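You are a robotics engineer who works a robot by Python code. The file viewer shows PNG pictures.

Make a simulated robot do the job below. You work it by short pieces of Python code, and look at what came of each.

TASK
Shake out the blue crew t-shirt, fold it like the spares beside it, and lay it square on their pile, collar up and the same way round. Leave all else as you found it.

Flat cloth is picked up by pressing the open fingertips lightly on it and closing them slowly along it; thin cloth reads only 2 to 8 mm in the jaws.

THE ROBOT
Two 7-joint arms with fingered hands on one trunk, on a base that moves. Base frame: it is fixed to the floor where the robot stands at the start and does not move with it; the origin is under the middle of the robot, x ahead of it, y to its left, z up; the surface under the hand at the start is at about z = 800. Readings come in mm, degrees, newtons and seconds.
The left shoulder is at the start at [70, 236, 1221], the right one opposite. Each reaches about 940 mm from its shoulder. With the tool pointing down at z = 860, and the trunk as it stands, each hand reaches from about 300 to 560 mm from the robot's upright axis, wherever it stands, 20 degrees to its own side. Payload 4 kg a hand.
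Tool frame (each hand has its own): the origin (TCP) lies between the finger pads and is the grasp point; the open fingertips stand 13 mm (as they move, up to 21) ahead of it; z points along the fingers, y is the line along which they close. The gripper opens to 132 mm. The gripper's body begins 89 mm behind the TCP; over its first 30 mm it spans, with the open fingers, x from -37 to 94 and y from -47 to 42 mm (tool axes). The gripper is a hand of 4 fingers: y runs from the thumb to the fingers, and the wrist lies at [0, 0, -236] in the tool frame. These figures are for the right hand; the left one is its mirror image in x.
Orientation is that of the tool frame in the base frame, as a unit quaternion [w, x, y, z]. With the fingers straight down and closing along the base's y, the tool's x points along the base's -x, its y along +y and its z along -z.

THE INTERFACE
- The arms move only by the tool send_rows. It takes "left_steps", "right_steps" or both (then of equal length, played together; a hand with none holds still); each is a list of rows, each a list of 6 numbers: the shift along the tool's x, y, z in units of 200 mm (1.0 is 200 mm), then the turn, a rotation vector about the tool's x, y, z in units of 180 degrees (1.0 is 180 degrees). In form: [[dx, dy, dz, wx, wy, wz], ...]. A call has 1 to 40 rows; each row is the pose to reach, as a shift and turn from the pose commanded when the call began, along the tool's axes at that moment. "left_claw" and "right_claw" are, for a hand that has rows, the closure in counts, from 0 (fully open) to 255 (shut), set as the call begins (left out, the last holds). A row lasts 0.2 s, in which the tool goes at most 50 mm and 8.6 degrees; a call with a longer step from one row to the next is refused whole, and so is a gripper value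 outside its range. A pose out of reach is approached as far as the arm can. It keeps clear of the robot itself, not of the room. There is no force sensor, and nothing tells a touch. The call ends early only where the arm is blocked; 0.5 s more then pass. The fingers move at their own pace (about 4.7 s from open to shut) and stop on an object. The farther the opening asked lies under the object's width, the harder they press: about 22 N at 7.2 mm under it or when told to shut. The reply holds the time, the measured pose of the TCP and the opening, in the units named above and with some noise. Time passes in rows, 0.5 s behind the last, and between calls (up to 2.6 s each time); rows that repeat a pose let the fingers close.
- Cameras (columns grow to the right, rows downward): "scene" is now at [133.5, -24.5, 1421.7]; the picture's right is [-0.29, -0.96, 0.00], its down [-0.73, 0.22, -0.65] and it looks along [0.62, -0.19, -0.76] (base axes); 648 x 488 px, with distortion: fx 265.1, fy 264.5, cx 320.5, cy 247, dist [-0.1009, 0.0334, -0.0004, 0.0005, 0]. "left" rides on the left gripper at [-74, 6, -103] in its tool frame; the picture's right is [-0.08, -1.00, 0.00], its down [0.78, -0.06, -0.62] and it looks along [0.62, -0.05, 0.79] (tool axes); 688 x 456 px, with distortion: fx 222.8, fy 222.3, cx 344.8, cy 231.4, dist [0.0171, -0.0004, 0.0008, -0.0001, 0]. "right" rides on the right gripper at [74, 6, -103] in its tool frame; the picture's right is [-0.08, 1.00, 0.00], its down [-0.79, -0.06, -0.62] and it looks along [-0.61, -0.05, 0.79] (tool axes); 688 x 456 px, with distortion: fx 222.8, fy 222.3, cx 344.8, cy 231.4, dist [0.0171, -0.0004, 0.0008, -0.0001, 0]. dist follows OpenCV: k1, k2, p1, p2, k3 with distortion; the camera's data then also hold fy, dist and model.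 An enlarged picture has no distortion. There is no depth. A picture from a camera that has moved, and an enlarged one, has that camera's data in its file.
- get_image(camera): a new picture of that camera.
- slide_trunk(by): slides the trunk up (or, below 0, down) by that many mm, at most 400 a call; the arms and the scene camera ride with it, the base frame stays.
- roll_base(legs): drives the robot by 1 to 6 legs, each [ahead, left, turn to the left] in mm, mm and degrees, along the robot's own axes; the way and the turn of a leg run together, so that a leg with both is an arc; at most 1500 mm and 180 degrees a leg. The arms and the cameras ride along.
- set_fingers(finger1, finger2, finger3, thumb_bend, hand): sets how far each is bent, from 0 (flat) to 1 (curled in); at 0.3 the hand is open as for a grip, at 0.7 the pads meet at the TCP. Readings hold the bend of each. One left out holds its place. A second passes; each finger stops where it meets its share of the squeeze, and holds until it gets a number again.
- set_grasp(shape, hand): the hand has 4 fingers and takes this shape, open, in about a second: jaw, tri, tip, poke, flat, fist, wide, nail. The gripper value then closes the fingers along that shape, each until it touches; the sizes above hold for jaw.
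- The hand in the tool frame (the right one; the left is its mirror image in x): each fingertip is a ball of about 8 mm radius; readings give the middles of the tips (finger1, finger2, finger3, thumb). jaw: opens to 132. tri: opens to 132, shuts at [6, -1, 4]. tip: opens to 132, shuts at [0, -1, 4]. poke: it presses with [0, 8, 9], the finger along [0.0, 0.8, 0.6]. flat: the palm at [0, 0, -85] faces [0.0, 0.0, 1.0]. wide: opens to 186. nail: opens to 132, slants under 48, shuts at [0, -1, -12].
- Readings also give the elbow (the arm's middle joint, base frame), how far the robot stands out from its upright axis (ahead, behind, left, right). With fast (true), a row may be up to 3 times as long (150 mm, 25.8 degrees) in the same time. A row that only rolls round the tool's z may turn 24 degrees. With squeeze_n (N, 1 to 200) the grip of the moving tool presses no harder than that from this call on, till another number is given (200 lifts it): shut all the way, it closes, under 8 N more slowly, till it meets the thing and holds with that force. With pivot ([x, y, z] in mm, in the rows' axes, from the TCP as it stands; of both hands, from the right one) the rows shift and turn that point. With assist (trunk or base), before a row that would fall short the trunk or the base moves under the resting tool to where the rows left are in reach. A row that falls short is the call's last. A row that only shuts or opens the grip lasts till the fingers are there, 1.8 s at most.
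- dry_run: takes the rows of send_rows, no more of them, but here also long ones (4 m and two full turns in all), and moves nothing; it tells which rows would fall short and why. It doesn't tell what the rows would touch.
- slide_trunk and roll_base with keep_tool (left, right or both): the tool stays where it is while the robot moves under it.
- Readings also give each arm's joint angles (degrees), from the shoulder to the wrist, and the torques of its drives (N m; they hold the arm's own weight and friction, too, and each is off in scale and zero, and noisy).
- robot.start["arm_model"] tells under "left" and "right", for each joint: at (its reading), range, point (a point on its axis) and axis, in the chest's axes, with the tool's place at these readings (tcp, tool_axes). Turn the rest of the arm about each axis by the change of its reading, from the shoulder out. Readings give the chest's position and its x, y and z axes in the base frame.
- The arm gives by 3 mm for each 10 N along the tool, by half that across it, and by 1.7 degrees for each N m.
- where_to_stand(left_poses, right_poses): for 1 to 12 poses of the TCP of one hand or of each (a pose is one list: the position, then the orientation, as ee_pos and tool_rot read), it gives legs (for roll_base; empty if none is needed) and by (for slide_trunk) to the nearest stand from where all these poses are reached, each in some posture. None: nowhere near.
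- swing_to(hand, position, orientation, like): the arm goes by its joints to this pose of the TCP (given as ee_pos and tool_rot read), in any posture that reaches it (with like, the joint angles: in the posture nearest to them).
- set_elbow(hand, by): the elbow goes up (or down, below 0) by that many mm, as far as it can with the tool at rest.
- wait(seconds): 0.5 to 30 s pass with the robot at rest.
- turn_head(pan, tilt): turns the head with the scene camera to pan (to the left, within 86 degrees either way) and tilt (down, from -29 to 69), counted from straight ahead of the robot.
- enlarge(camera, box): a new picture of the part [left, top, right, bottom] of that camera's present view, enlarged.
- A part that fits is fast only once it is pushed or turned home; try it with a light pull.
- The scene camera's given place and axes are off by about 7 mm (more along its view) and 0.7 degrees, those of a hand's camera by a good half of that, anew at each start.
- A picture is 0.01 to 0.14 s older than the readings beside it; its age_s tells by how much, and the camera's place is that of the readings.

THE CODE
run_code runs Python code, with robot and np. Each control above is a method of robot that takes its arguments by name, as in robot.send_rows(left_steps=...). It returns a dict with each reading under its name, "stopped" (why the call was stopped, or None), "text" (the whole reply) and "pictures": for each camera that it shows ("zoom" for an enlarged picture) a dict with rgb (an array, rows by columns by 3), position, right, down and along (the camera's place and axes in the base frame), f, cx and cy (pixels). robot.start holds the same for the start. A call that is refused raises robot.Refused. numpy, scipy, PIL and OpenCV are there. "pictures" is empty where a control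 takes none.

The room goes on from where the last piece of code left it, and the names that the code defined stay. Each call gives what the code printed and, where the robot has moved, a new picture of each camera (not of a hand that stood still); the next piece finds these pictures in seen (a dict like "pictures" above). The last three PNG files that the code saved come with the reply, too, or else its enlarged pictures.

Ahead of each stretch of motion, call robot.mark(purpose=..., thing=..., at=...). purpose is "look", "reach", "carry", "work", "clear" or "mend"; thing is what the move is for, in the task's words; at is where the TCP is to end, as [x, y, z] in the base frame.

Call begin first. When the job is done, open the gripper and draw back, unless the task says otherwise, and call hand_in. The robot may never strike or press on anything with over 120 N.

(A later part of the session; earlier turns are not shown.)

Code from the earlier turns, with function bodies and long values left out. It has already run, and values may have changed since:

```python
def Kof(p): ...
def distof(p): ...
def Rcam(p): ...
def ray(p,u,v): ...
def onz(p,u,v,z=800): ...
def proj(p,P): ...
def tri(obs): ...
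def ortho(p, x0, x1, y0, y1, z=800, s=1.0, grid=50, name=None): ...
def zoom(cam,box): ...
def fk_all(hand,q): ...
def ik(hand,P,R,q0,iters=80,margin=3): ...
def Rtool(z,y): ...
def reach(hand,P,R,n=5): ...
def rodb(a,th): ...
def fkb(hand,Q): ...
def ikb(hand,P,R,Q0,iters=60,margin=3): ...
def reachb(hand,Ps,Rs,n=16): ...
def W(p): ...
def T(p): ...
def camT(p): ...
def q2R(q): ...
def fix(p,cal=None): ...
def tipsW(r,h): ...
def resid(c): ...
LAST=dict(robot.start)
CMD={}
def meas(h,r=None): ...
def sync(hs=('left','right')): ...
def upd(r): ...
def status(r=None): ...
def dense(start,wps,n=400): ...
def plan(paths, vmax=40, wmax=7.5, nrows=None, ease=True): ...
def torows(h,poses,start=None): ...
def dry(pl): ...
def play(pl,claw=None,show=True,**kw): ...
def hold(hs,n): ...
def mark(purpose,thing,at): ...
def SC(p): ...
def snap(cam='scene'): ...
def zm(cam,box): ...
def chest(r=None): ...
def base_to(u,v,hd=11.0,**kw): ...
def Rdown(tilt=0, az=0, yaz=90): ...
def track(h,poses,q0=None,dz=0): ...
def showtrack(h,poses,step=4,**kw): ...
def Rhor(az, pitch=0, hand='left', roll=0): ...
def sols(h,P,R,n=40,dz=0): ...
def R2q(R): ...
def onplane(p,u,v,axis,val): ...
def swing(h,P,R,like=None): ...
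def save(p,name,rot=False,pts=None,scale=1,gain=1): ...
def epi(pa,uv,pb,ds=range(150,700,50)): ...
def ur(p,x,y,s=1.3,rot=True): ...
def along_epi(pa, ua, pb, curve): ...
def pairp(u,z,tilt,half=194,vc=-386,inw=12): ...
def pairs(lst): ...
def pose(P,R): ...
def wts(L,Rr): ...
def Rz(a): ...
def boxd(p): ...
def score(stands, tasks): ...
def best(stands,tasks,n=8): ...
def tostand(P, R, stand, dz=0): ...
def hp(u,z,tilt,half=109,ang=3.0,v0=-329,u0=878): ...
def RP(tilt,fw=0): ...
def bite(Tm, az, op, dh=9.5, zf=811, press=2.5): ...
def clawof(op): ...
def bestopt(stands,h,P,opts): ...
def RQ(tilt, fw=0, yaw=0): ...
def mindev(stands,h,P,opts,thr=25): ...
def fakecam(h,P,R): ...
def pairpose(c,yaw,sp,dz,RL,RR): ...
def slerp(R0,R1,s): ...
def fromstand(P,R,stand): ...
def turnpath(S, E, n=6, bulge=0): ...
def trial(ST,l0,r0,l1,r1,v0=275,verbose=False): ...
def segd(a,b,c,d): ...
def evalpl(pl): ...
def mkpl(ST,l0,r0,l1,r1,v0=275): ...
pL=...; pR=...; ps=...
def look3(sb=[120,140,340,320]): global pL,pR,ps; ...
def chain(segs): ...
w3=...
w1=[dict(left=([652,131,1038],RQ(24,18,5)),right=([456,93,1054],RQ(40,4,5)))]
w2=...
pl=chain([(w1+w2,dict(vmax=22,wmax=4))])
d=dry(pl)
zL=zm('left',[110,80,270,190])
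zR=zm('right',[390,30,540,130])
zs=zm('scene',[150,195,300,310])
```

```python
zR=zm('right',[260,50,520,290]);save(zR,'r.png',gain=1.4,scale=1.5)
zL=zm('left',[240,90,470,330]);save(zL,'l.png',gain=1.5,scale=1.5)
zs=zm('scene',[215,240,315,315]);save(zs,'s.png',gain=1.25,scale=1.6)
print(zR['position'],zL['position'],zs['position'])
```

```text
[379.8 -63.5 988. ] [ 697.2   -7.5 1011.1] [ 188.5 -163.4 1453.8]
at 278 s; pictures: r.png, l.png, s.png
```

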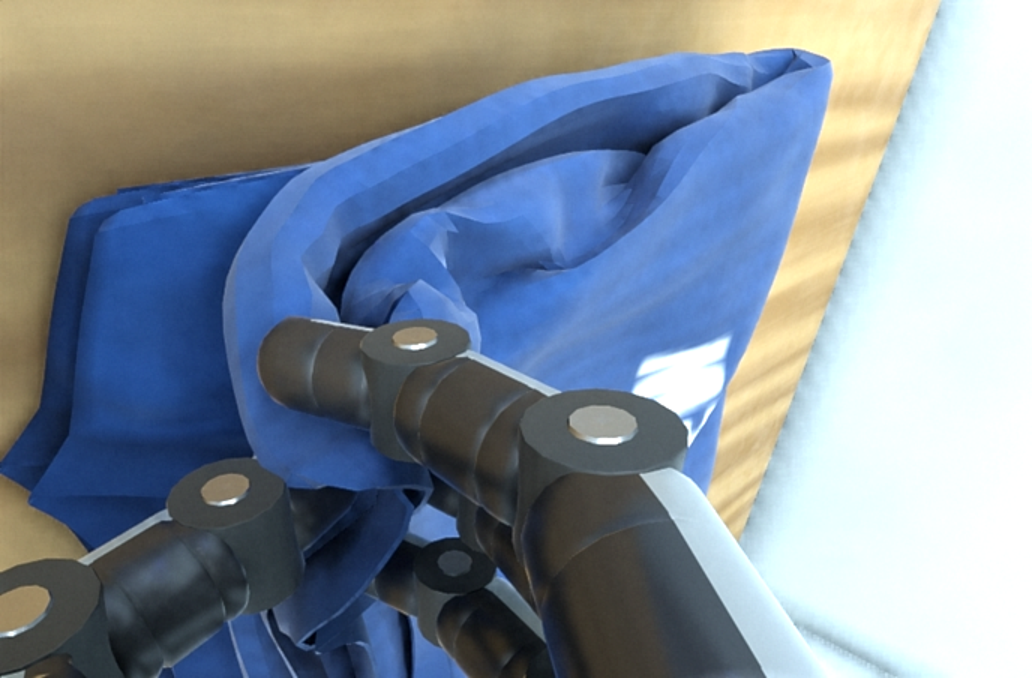

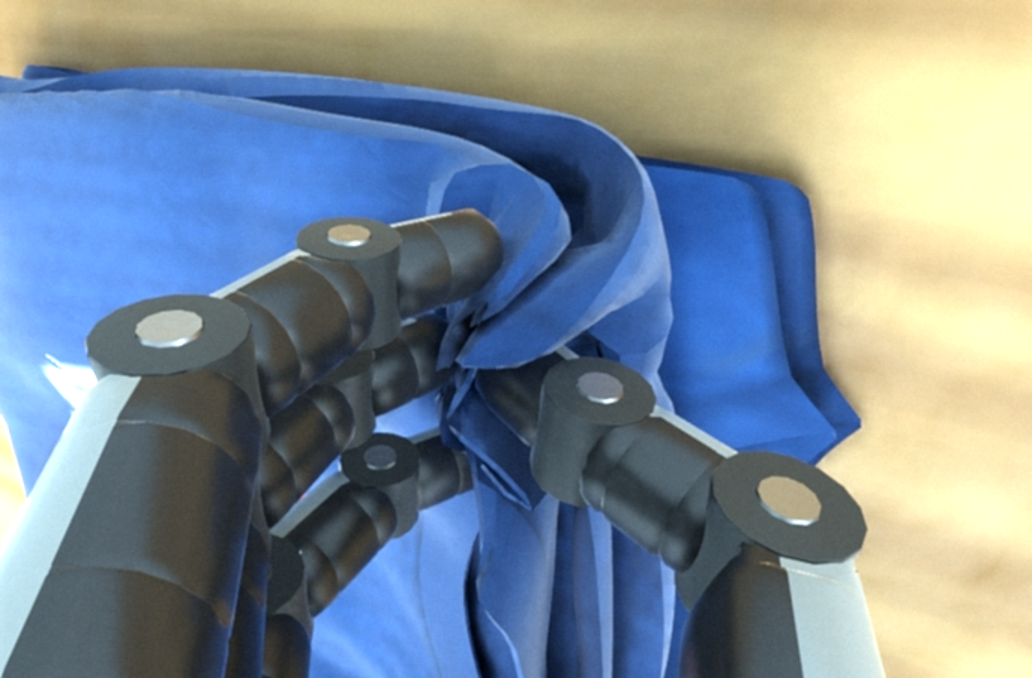

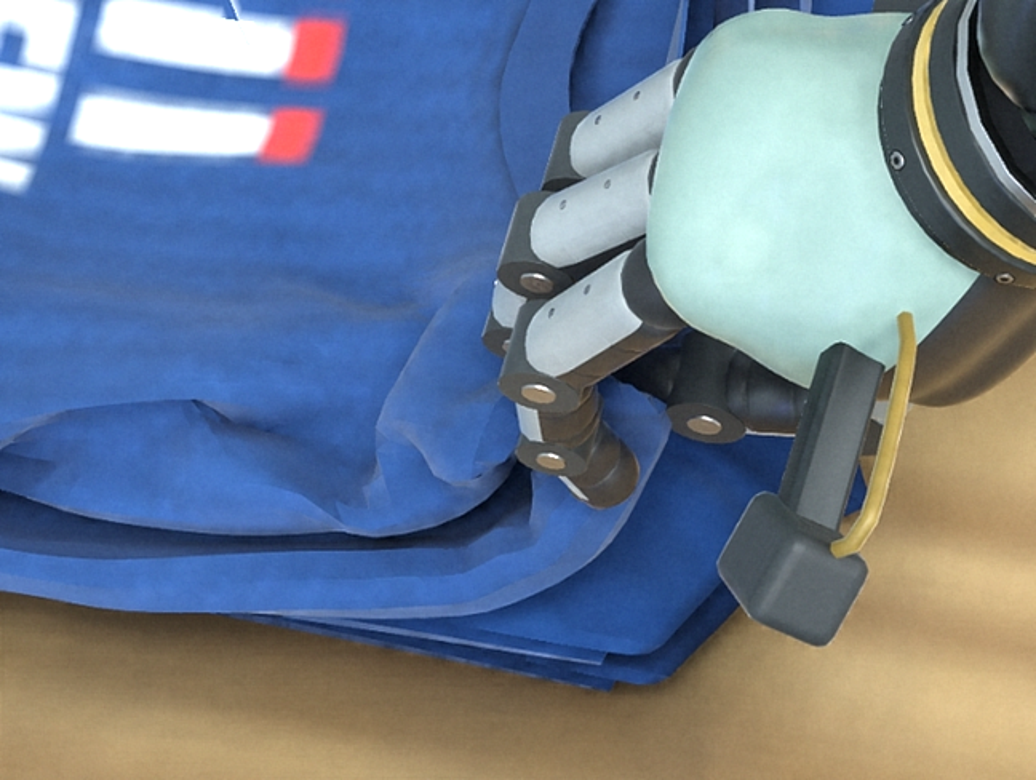

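```python
w1=[dict(left=([645,125,995],RQ(24,17,5)),right=([452,92,1005],RQ(40,3,5))),
    dict(left=([638,245,1112],RQ(23,20,10)),right=([450,195,1122],RQ(41,6,10))),
    dict(left=([633,368,1134],RQ(22,22,15)),right=([450,286,1147],RQ(43,8,14)))]
w2=[dict(left=([633,364,1108],RQ(22,22,15)),right=([450,282,1120],RQ(43,8,14)))]
w3=[dict(left=([636,300,1102],RQ(22,21,12)),right=([446,243,1104],RQ(42,7,11))),
    dict(left=([640,248,1082],RQ(23,20,9)),right=([446,203,1084],RQ(41,6,9))),
    dict(left=([644,198,1040],RQ(24,18,6)),right=([447,165,1046],RQ(40,4,6))),
    dict(left=([647,138,975],RQ(24,16,4)),right=([449,112,982],RQ(40,3,4))),
    dict(left=([648,79,900],RQ(25,14,3)),right=([450,55,905],RQ(40,0,3)))]
pl=chain([(w1,dict(vmax=38,wmax=4)),(w2,dict(vmax=7,wmax=4,ease=False)),(w3,dict(vmax=28,wmax=4))])
print(len(pl['left']),evalpl(pl),max(np.linalg.norm(a[0]-b[0]) for a,b in zip(pl['left'],pl['right'])));d=dry(pl)
if 'every row is in reach' in d['text']:
    mark('mend','folded blue crew t-shirt',w3[-1]['left'][0])
    play(pl);look3([130,160,350,330])
```

```text
32 (142, 8, {'left': (5, 16, np.float64(0.1)), 'right': (4, 12, np.float64(0.3))}) 200.9527307602462
every row is in reach
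left fingertips at the last pose, as now bent (base frame): [[643.0, 210.0, 904.0], [619.0, 214.0, 901.0], [599.0, 200.0, 894.0], [623.0, 195.0, 897.0]]
right fingertips at the last pose, as now bent (base frame): [[411.0, 126.0, 899.0], [429.0, 149.0, 904.0], [454.0, 144.0, 900.0], [434.0, 131.0, 897.0]]
t 285.0 stopped None base [96.9, -173.6, 21.2] chestT [  65.3 -188.  1257.4]
left P [647.7  79.2 900.4] cmd [648.  79. 900.] z [0.23, 0.42, -0.88] y [-0.05, 0.91, 0.42] open 5.1 q [106.0, 5.8, -130.8, 85.5, -70.7, -3.2, -112.4]
right P [449.5  55.4 905. ] cmd [450.  55. 905.] z [-0.03, 0.64, -0.77] y [-0.04, 0.77, 0.64] open 0.9 q [85.9, 15.5, -106.3, 109.5, -34.2, -14.4, 91.7]
at 285 s; pictures: scene, right, left, s.png, o.png, o2.png
```

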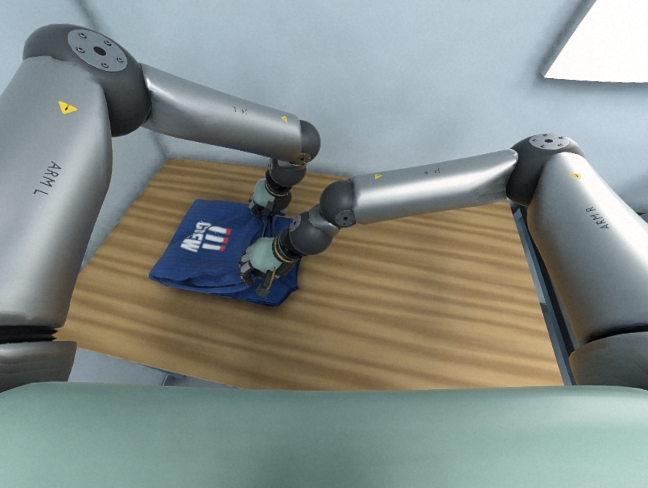

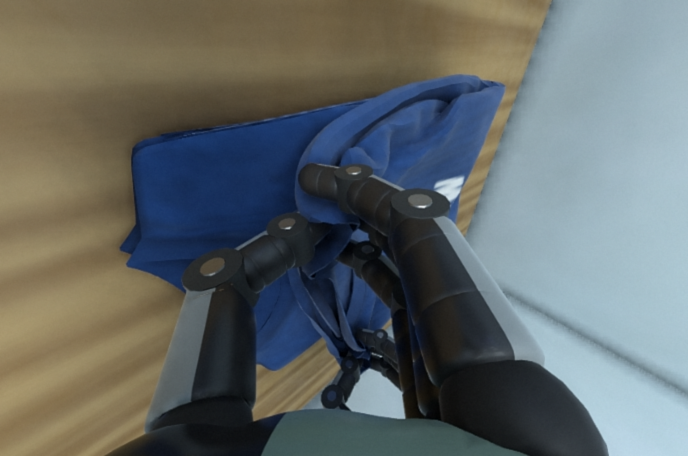

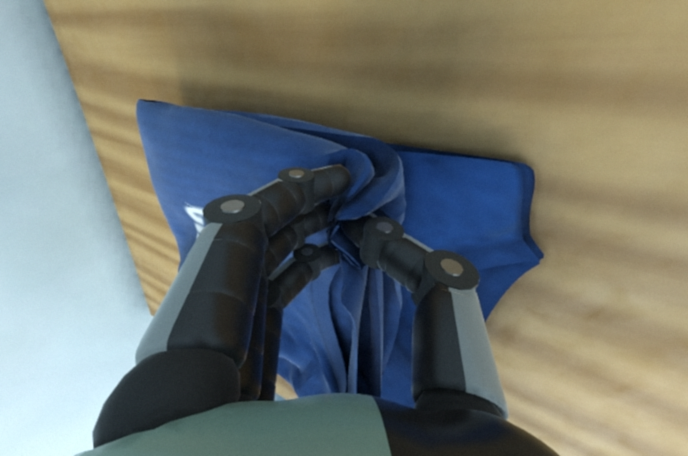

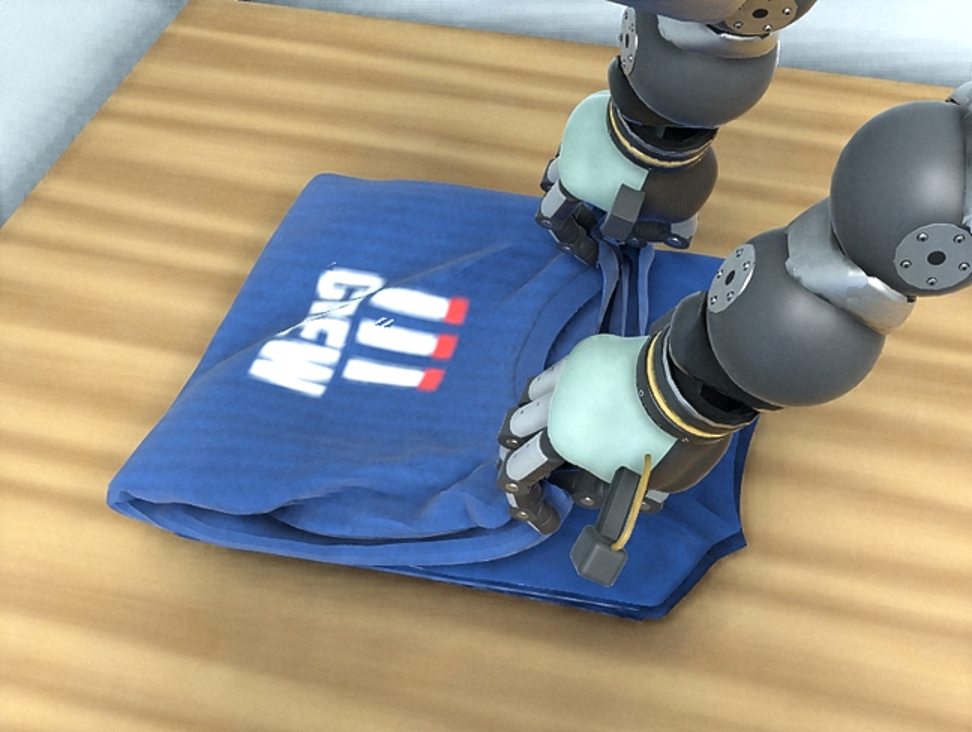

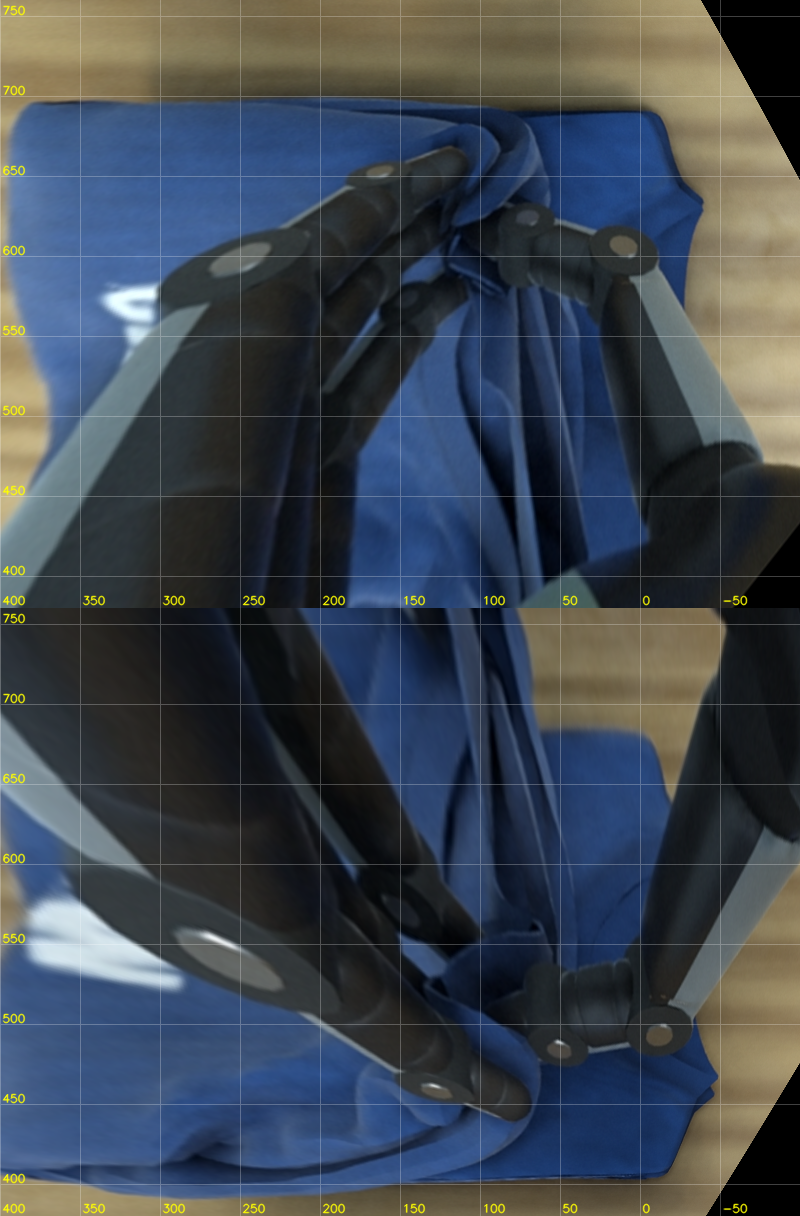

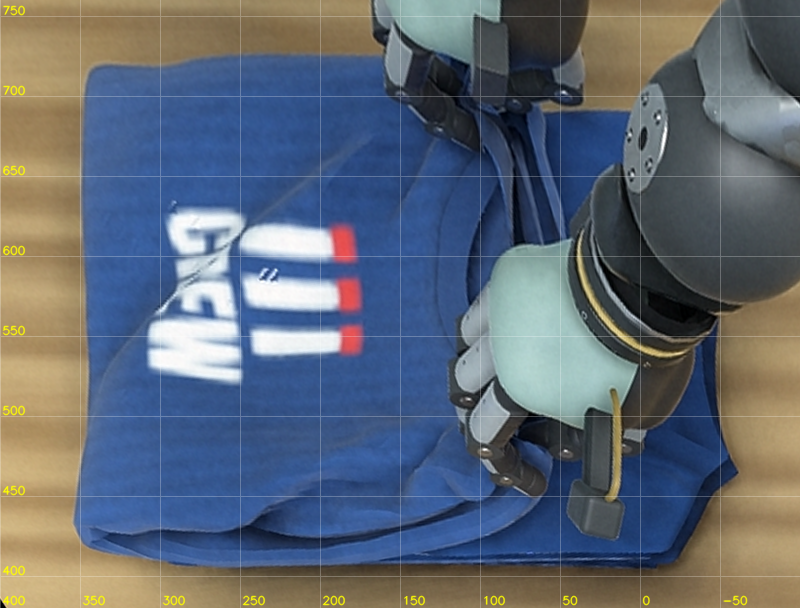

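```python
print('near',tri([(ps,108/1.5,497/1.5),(pR,504,85)]),'far',tri([(ps,320/1.5,176/1.5),(pL,138,102)]))
zR=zm('right',[260,50,520,290]);save(zR,'r.png',gain=1.4,scale=1.5)
zL=zm('left',[120,80,470,330]);save(zL,'l.png',gain=1.5,scale=1.5)
zs=zm('scene',[140,225,290,315]);save(zs,'s.png',gain=1.25,scale=1.6)
```

```text
near (array([405.3, 313.6, 873.2]), array([2.9, 2.9])) far (array([691.8, 317.6, 862.9]), array([2.8, 2.8]))
at 285 s; pictures: r.png, l.png, s.png
```

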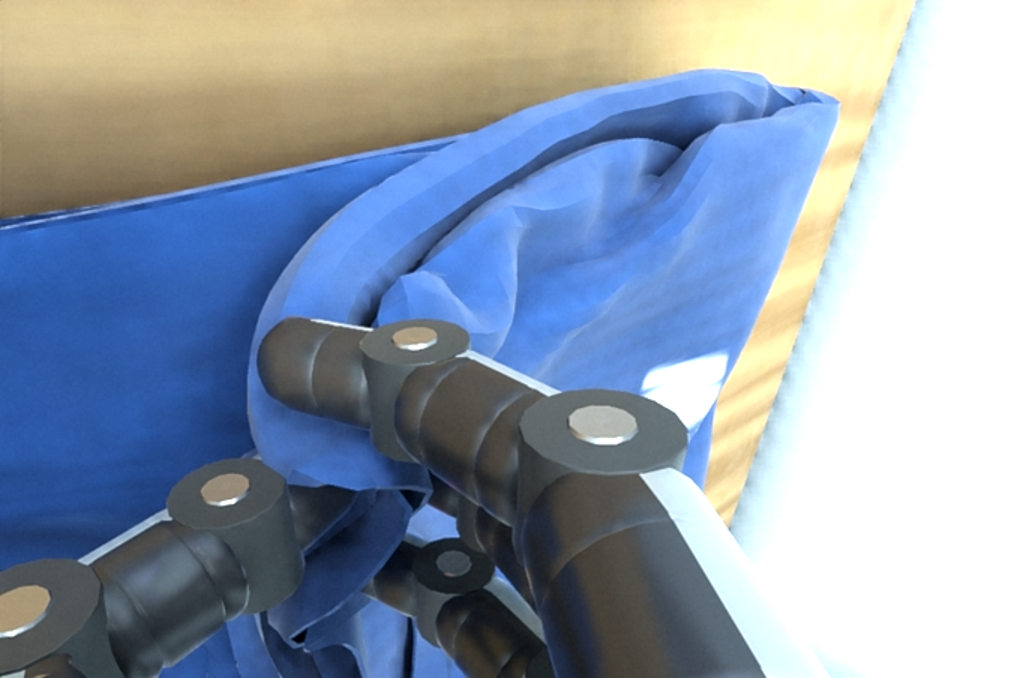

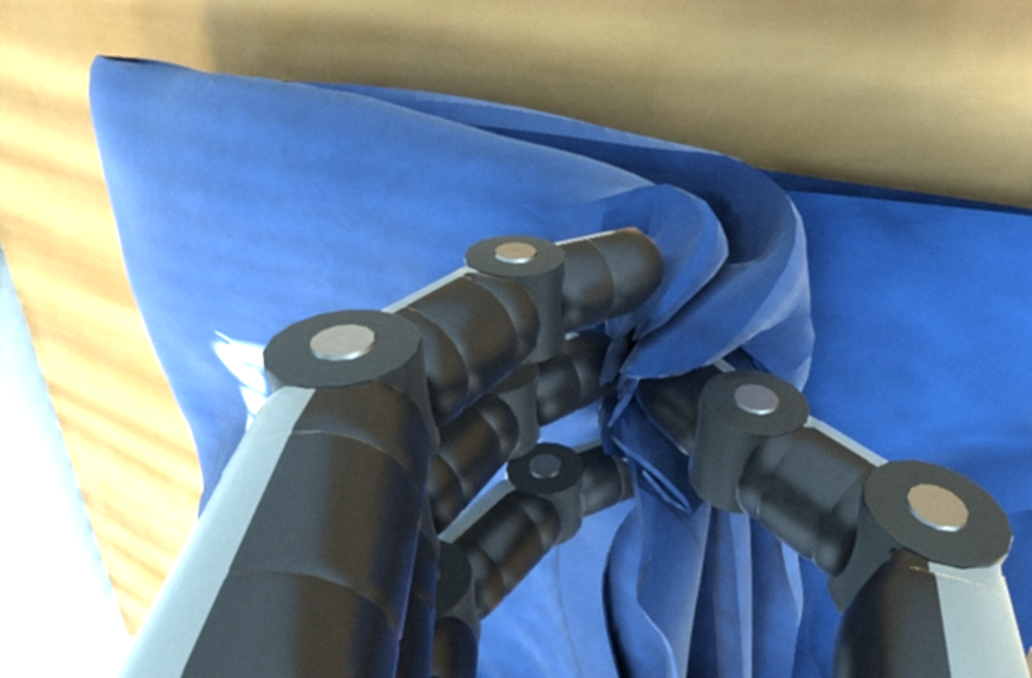

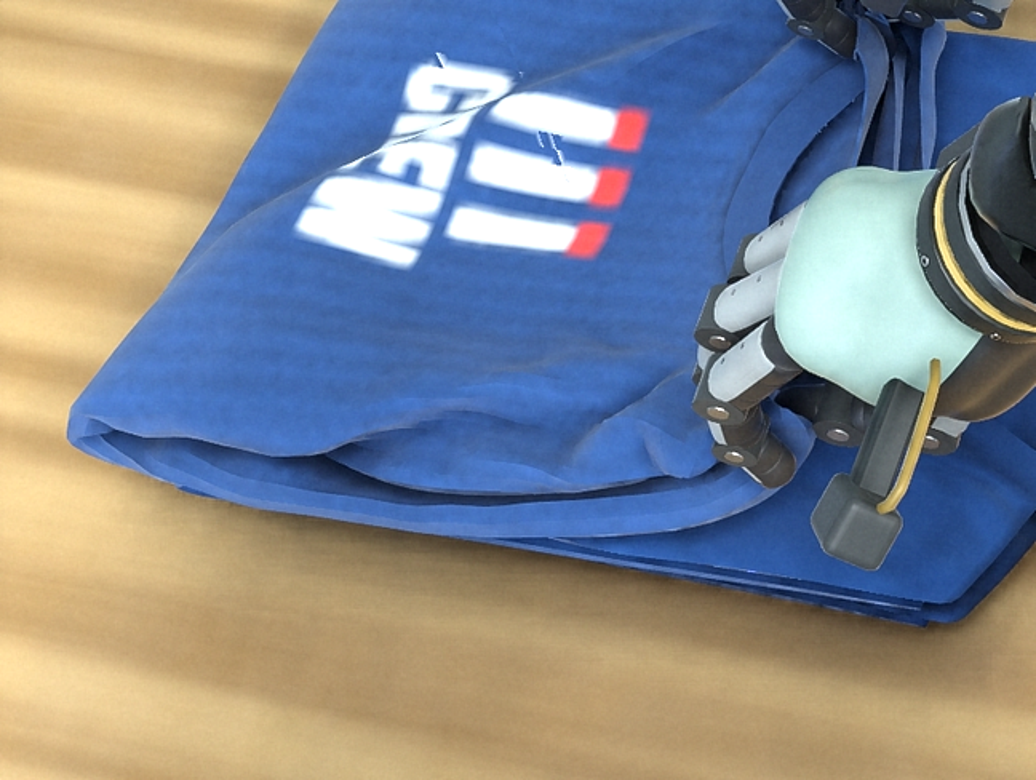

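```python
w=[dict(left=([648,50,872],RQ(27,13,3)),right=([449,30,873],RQ(42,0,2))),
   dict(left=([648,27,852],RQ(28,13,2)),right=([448,9,851],RQ(44,0,2)))]
pl=chain([(w,dict(vmax=14,wmax=4))])
print(len(pl['left']),evalpl(pl),max(np.linalg.norm(a[0]-b[0]) for a,b in zip(pl['left'],pl['right'])));d=dry(pl)
if 'every row is in reach' in d['text']:
    mark('carry','folded blue crew t-shirt',w[-1]['left'][0])
    play(pl);look3([140,170,350,330])
```

```text
7 (156, 0, {'left': (12, 6, np.float64(0.3)), 'right': (32, 6, np.float64(0.2))}) 200.81085628023203
every row is in reach
left fingertips at the last pose, as now bent (base frame): [[653.0, 159.0, 856.0], [629.0, 163.0, 853.0], [609.0, 149.0, 847.0], [633.0, 144.0, 848.0]]
right fingertips at the last pose, as now bent (base frame): [[418.0, 82.0, 844.0], [436.0, 104.0, 851.0], [461.0, 98.0, 846.0], [440.0, 86.0, 842.0]]
t 287.1 stopped None base [96.8, -173.4, 21.3] chestT [  62.9 -188.  1259.2]
left P [647.9  30.5 858.1] cmd [648.  27. 852.] z [0.21, 0.47, -0.86] y [-0.04, 0.88, 0.48] open 5.9 q [98.7, -5.4, -132.3, 74.2, -73.0, -2.3, -111.3]
right P [448.2  11.4 855.4] cmd [448.   9. 851.] z [-0.02, 0.7, -0.71] y [-0.03, 0.71, 0.7] open 1.1 q [78.3, 24.7, -111.7, 112.0, -21.9, -16.9, 78.0]
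at 287 s; pictures: scene, right, left, s.png, o.png, o2.png
```

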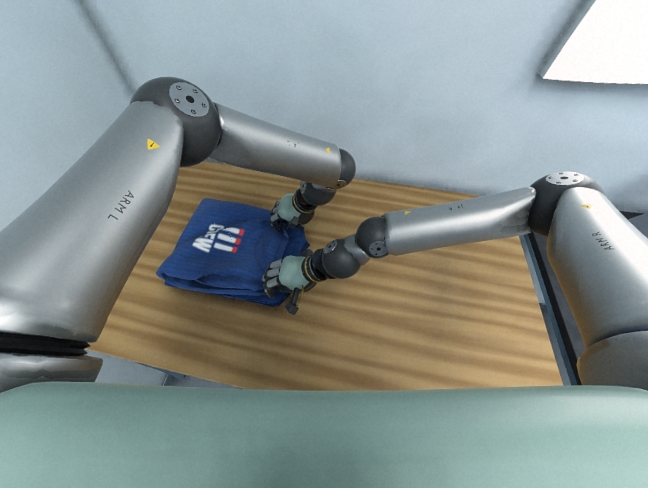

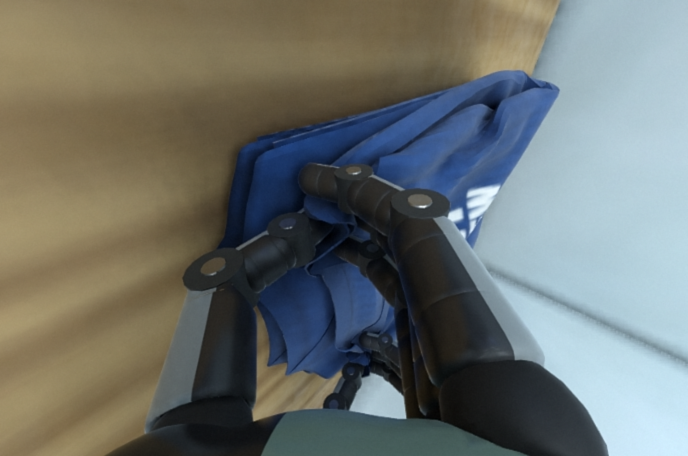

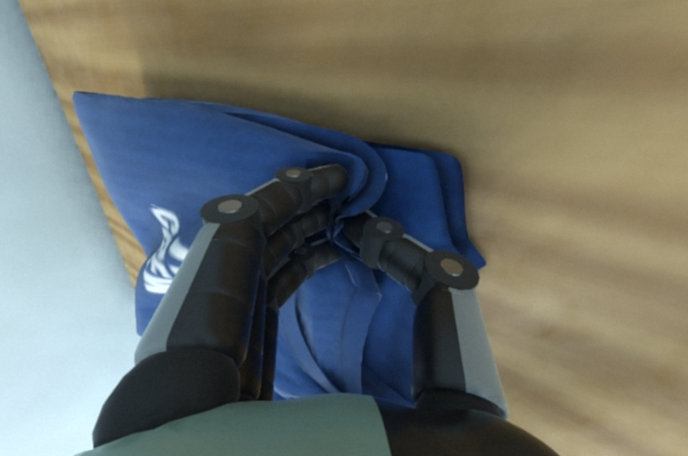

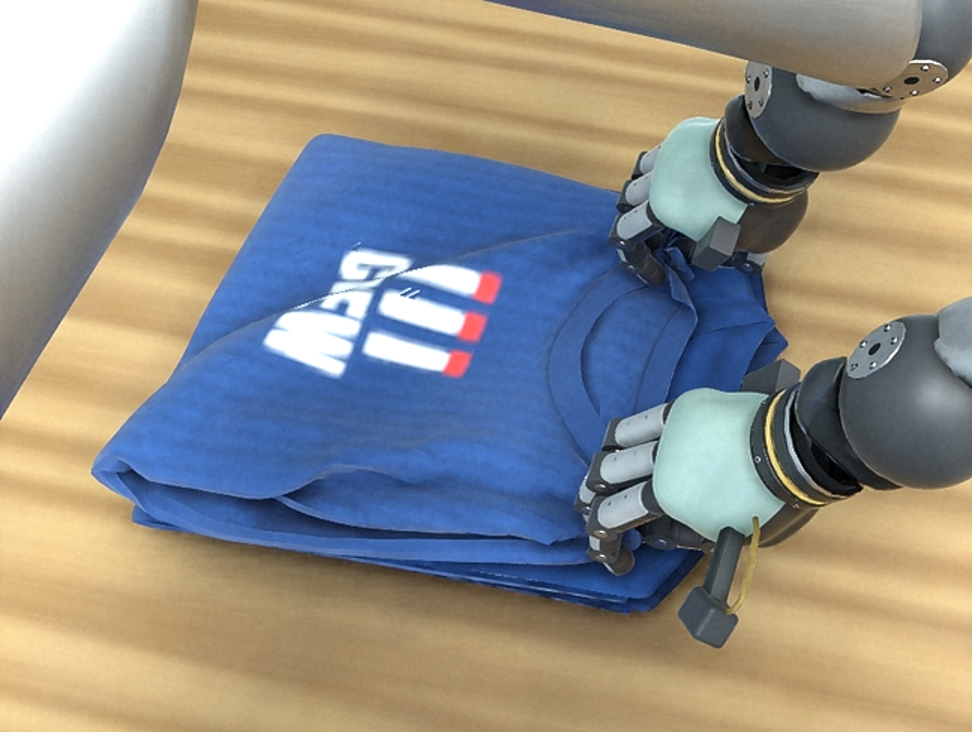

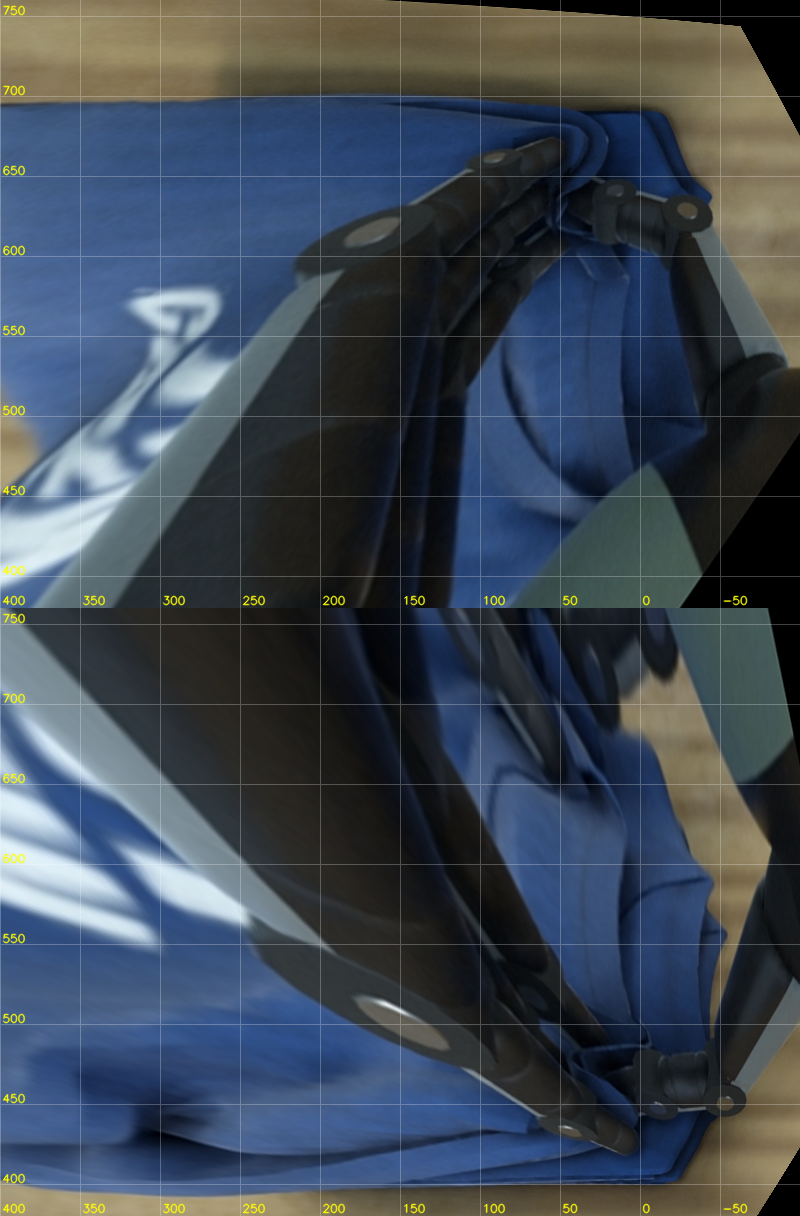

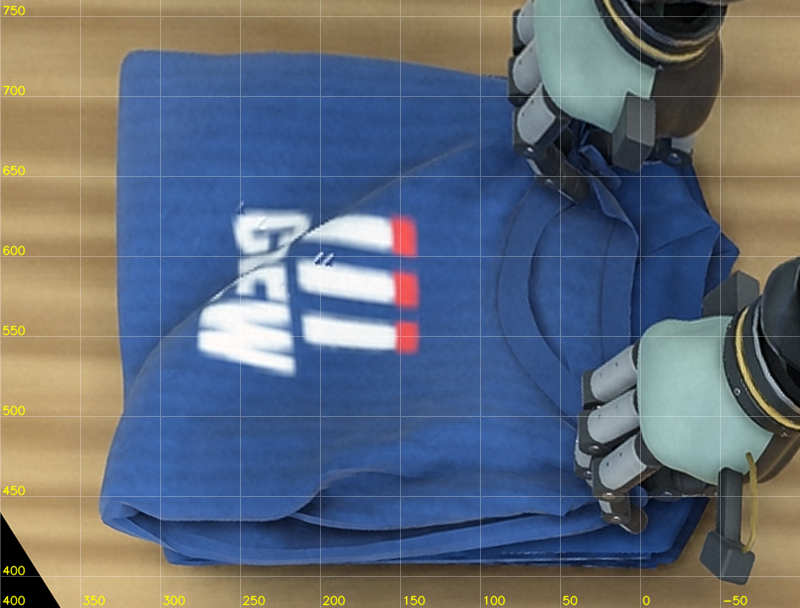

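```python
print('near',tri([(ps,93/1.5,470/1.5),(pR,558,90)]),'far',tri([(ps,322/1.5,136/1.5),(pL,76,94)]))
print('pile near corner',onz(ps,133/1.5,518/1.5,815))
zR=zm('right',[220,50,570,400]);save(zR,'r.png',gain=1.4,scale=1.6)
zL=zm('left',[260,110,520,420]);save(zL,'l.png',gain=1.5,scale=1.6)
zs=zm('scene',[240,200,340,310]);save(zs,'s.png',gain=1.25,scale=1.6)
print(LAST['left_joint torques'],LAST['right_joint torques'],LAST['left_fingertips'],LAST['right_fingertips'])
```

```text
near (array([411.2, 288.8, 889.2]), array([1., 1.])) far (array([692.8, 287.8, 870.5]), array([1.1, 1.1]))
pile near corner [416. 307. 815.]
[12.72, 0.08, 6.62, -1.21, 1.83, 1.13, 0.14] [9.59, 0.92, 1.77, 1.13, -1.47, 0.2, 0.13] [[-22.9, 7.2, 3.7], [-0.2, 12.7, 6.0], [23.0, 5.0, 2.9], [0.8, -7.9, 1.3]] [[22.3, -10.1, 0.2], [0.1, 7.8, 8.1], [-23.2, -1.6, 4.4], [0.2, -12.4, 1.0]]
at 287 s; pictures: r.png, l.png, s.png
```

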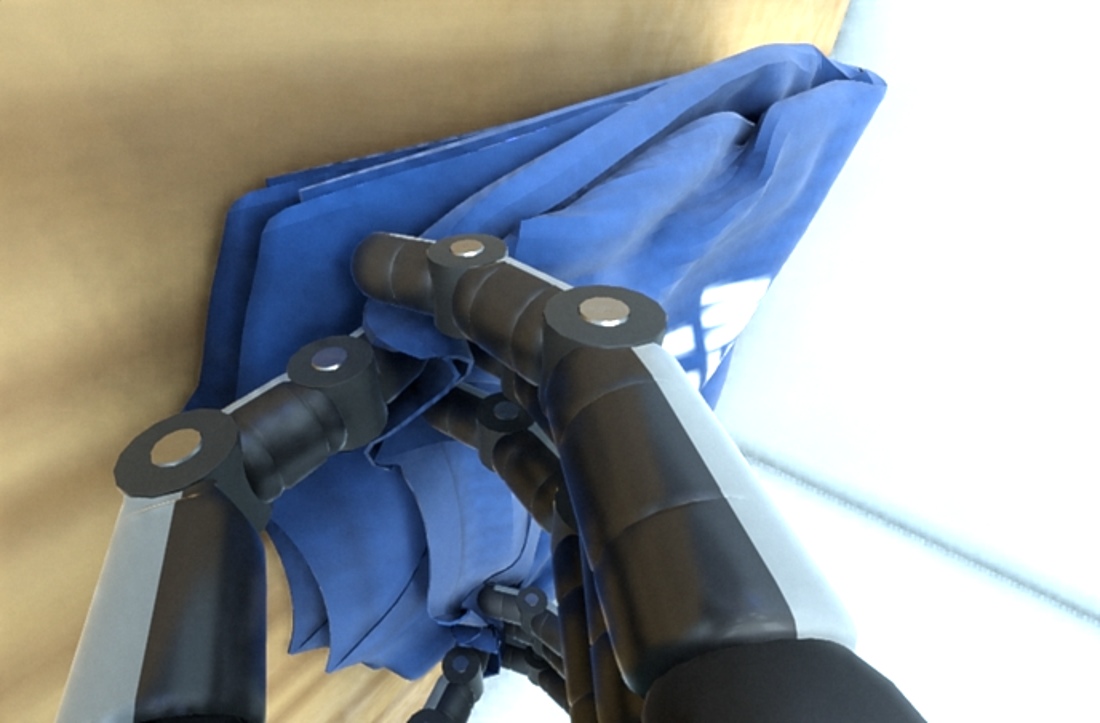

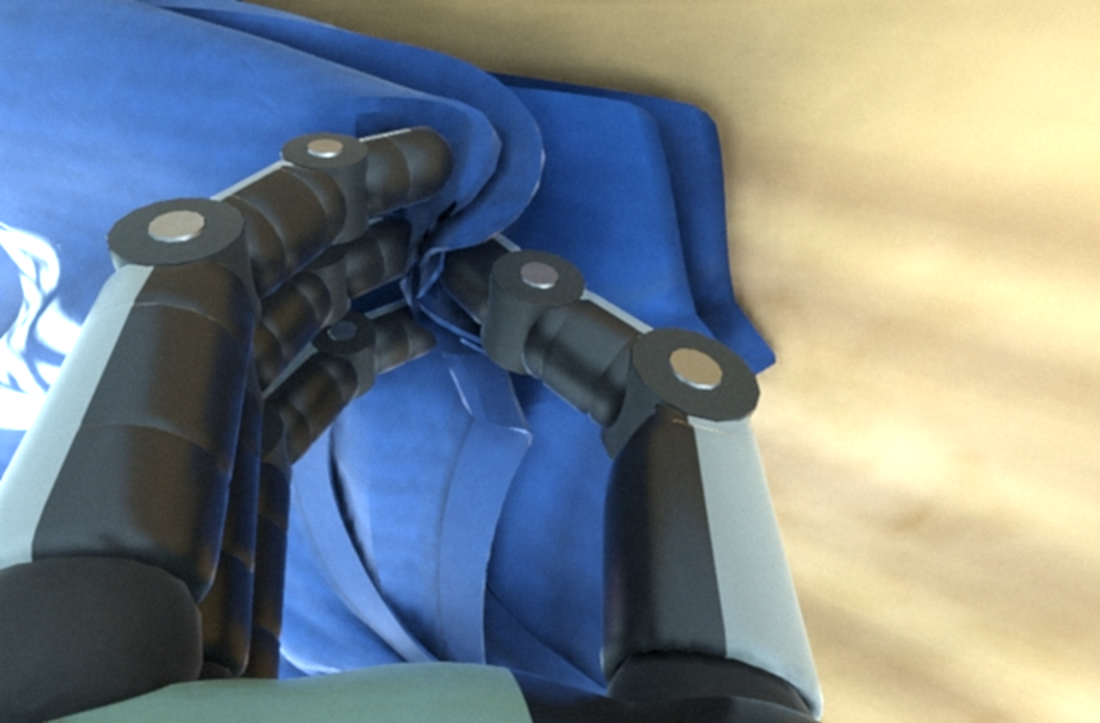

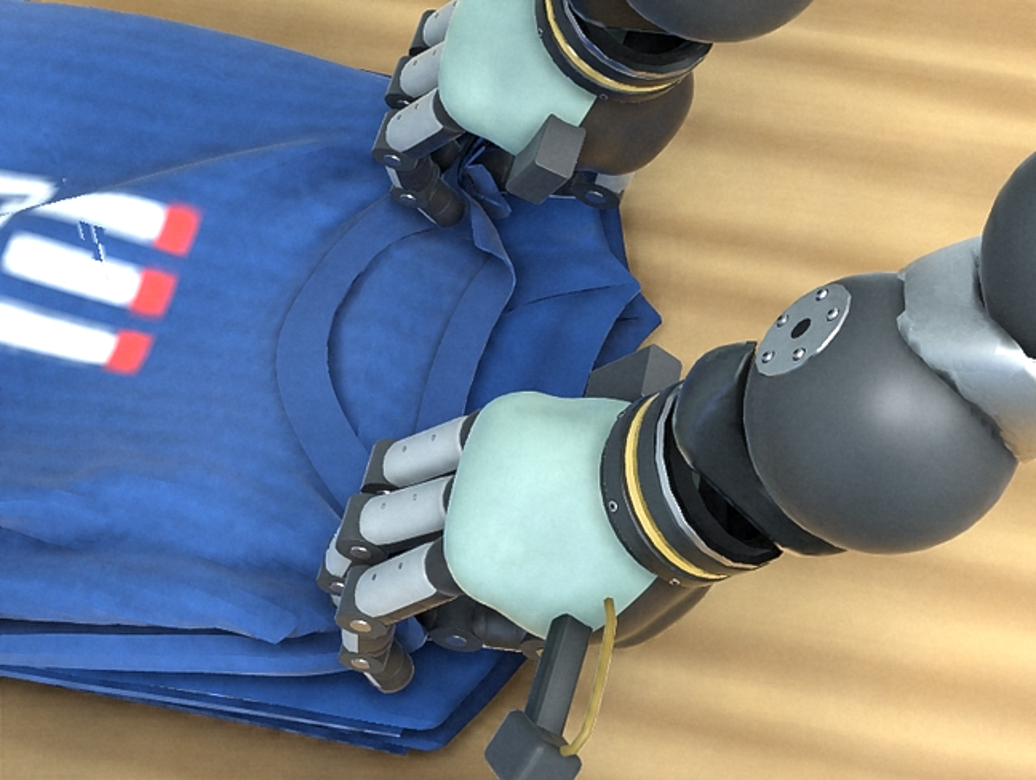

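```python
w=[dict(left=([647,27,867],RQ(28,13,2)),right=([447,8,865],RQ(44,0,2))),
   dict(left=([644,1,868],RQ(29,14,2)),right=([444,-18,866],RQ(44,0,2)))]
pl=chain([(w,dict(vmax=9,wmax=4))])
print(len(pl['left']),evalpl(pl));d=dry(pl)
if 'every row is in reach' in d['text']:
    mark('carry','folded blue crew t-shirt',w[-1]['left'][0])
    play(pl);look3([140,170,350,330])
```

```text
7 (159, 6, {'left': (9, 6, np.float64(0.1)), 'right': (28, 6, np.float64(0.2))})
every row is in reach
left fingertips at the last pose, as now bent (base frame): [[654.0, 134.0, 874.0], [631.0, 137.0, 869.0], [609.0, 127.0, 864.0], [634.0, 118.0, 864.0]]
right fingertips at the last pose, as now bent (base frame): [[419.0, 55.0, 859.0], [437.0, 78.0, 866.0], [461.0, 75.0, 863.0], [441.0, 59.0, 857.0]]
t 289.0 stopped None base [96.9, -173.6, 21.2] chestT [  65.3 -188.9 1259. ]
left P [644.2   1.1 868.5] cmd [644.   1. 868.] z [0.22, 0.48, -0.85] y [-0.03, 0.88, 0.48] open 5.3 q [99.6, -8.1, -130.5, 74.9, -75.2, -1.9, -108.7]
right P [444.4 -17.7 866.3] cmd [444. -18. 866.] z [-0.02, 0.69, -0.72] y [-0.02, 0.72, 0.69] open 0.4 q [80.0, 29.3, -112.2, 117.1, -22.8, -17.1, 78.4]
at 289 s; pictures: scene, right, left, s.png, o.png, o2.png
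```

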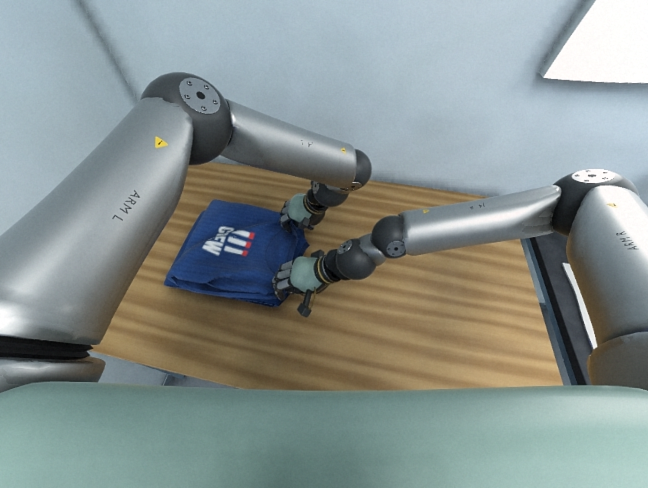

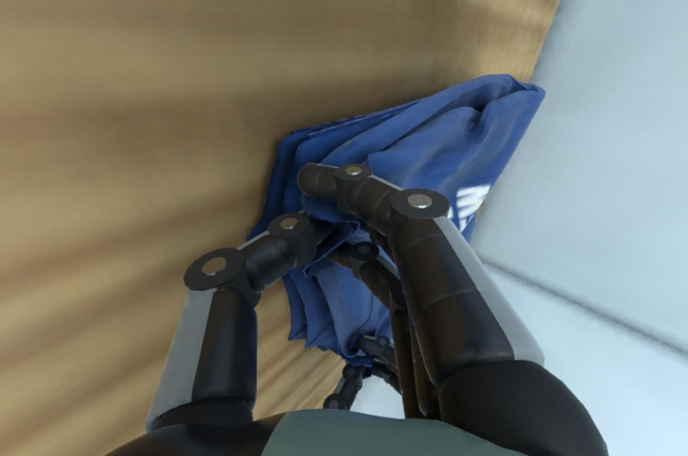

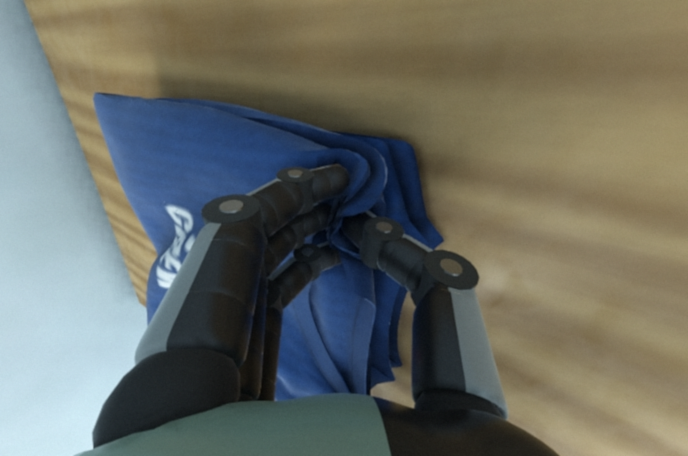

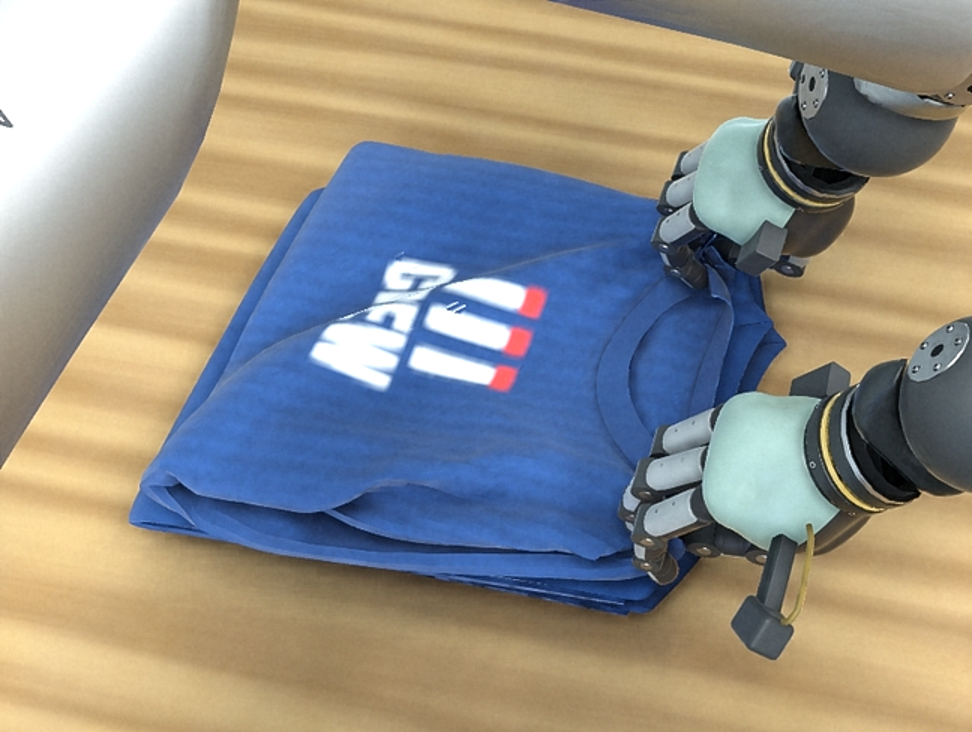

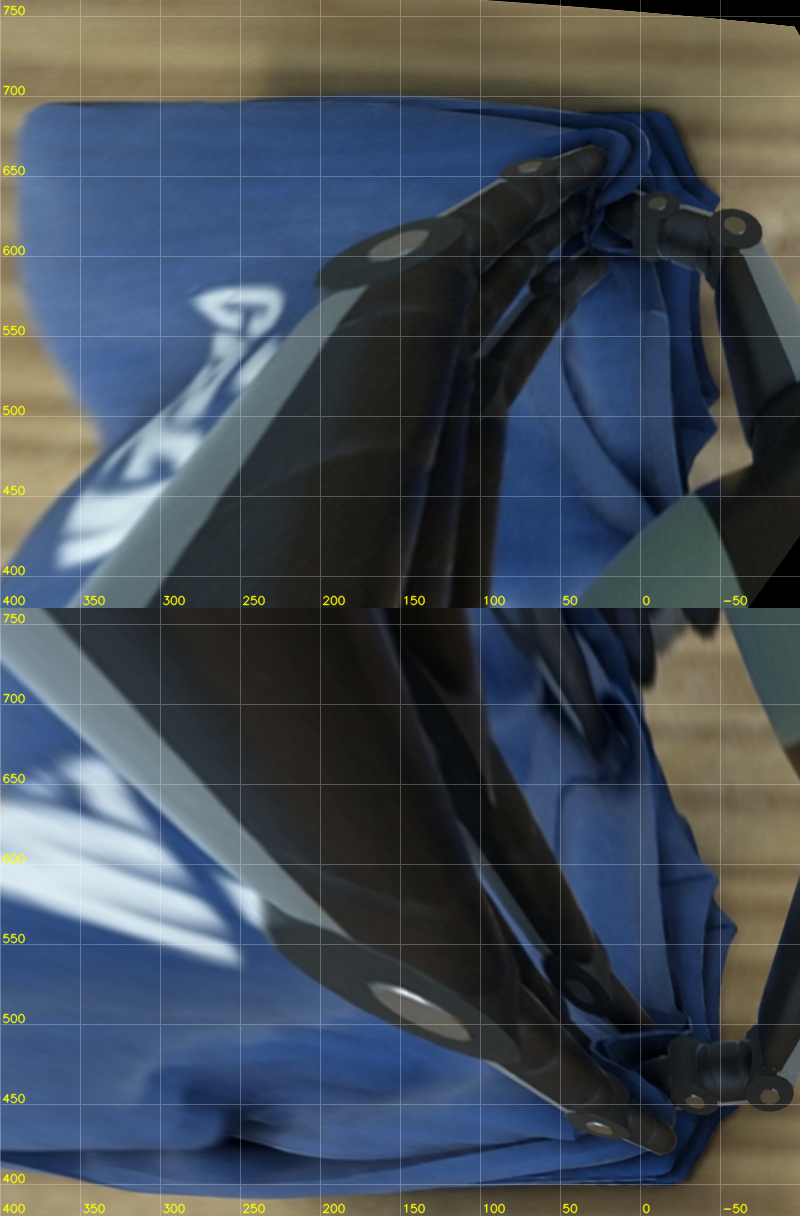

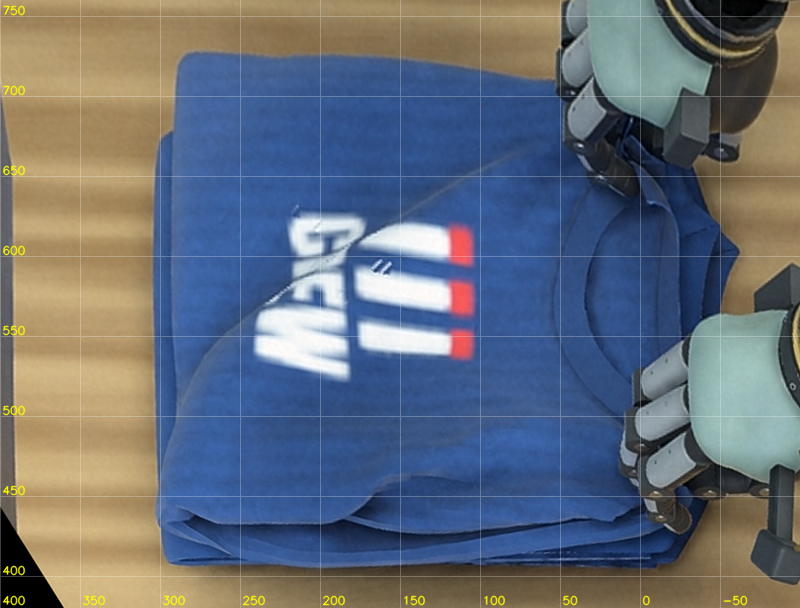

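```python
print(LAST['left_bend'],LAST['right_bend'])
mark('clear','folded blue crew t-shirt',CMD['left'][0])
r=upd(robot.set_fingers(hand='left',finger1=0.5,finger2=0.42,finger3=0.5,thumb_bend=0.64))
r=upd(robot.set_fingers(hand='right',finger1=0.5,finger2=0.42,finger3=0.5,thumb_bend=0.62))
status();print(LAST['left_fingertips'],LAST['right_fingertips'])
look3([140,170,350,330])
save(pL,'l.png',gain=1.4,scale=1.4);save(pR,'r.png',gain=1.4,scale=1.4);save(ps,'s.png',gain=1.2,scale=1.5)
```

```text
[0.71, 0.67, 0.74, 0.69] [0.78, 0.69, 0.76, 0.67]
t 291.6 stopped None base [96.9, -173.6, 21.2] chestT [  65.2 -189.2 1259. ]
left P [644.5   0.5 868.8] cmd [644.   1. 868.] z [0.22, 0.48, -0.85] y [-0.03, 0.87, 0.49] open 49.7 q [99.5, -8.6, -130.7, 74.3, -75.5, -1.6, -109.0]
right P [444.6 -18.6 866.4] cmd [444. -18. 866.] z [-0.02, 0.69, -0.72] y [-0.02, 0.72, 0.69] open 30.1 q [80.1, 29.3, -112.2, 117.2, -23.0, -17.1, 78.5]
[[-22.8, 41.8, 5.4], [0.0, 53.8, 5.0], [23.5, 40.0, 5.7], [0.2, -19.3, 4.0]] [[23.2, 15.8, 4.3], [0.3, 36.1, 8.5], [-23.0, 20.6, 6.5], [0.6, -23.0, 4.3]]
at 292 s; pictures: scene, right, left, l.png, r.png, s.png
```

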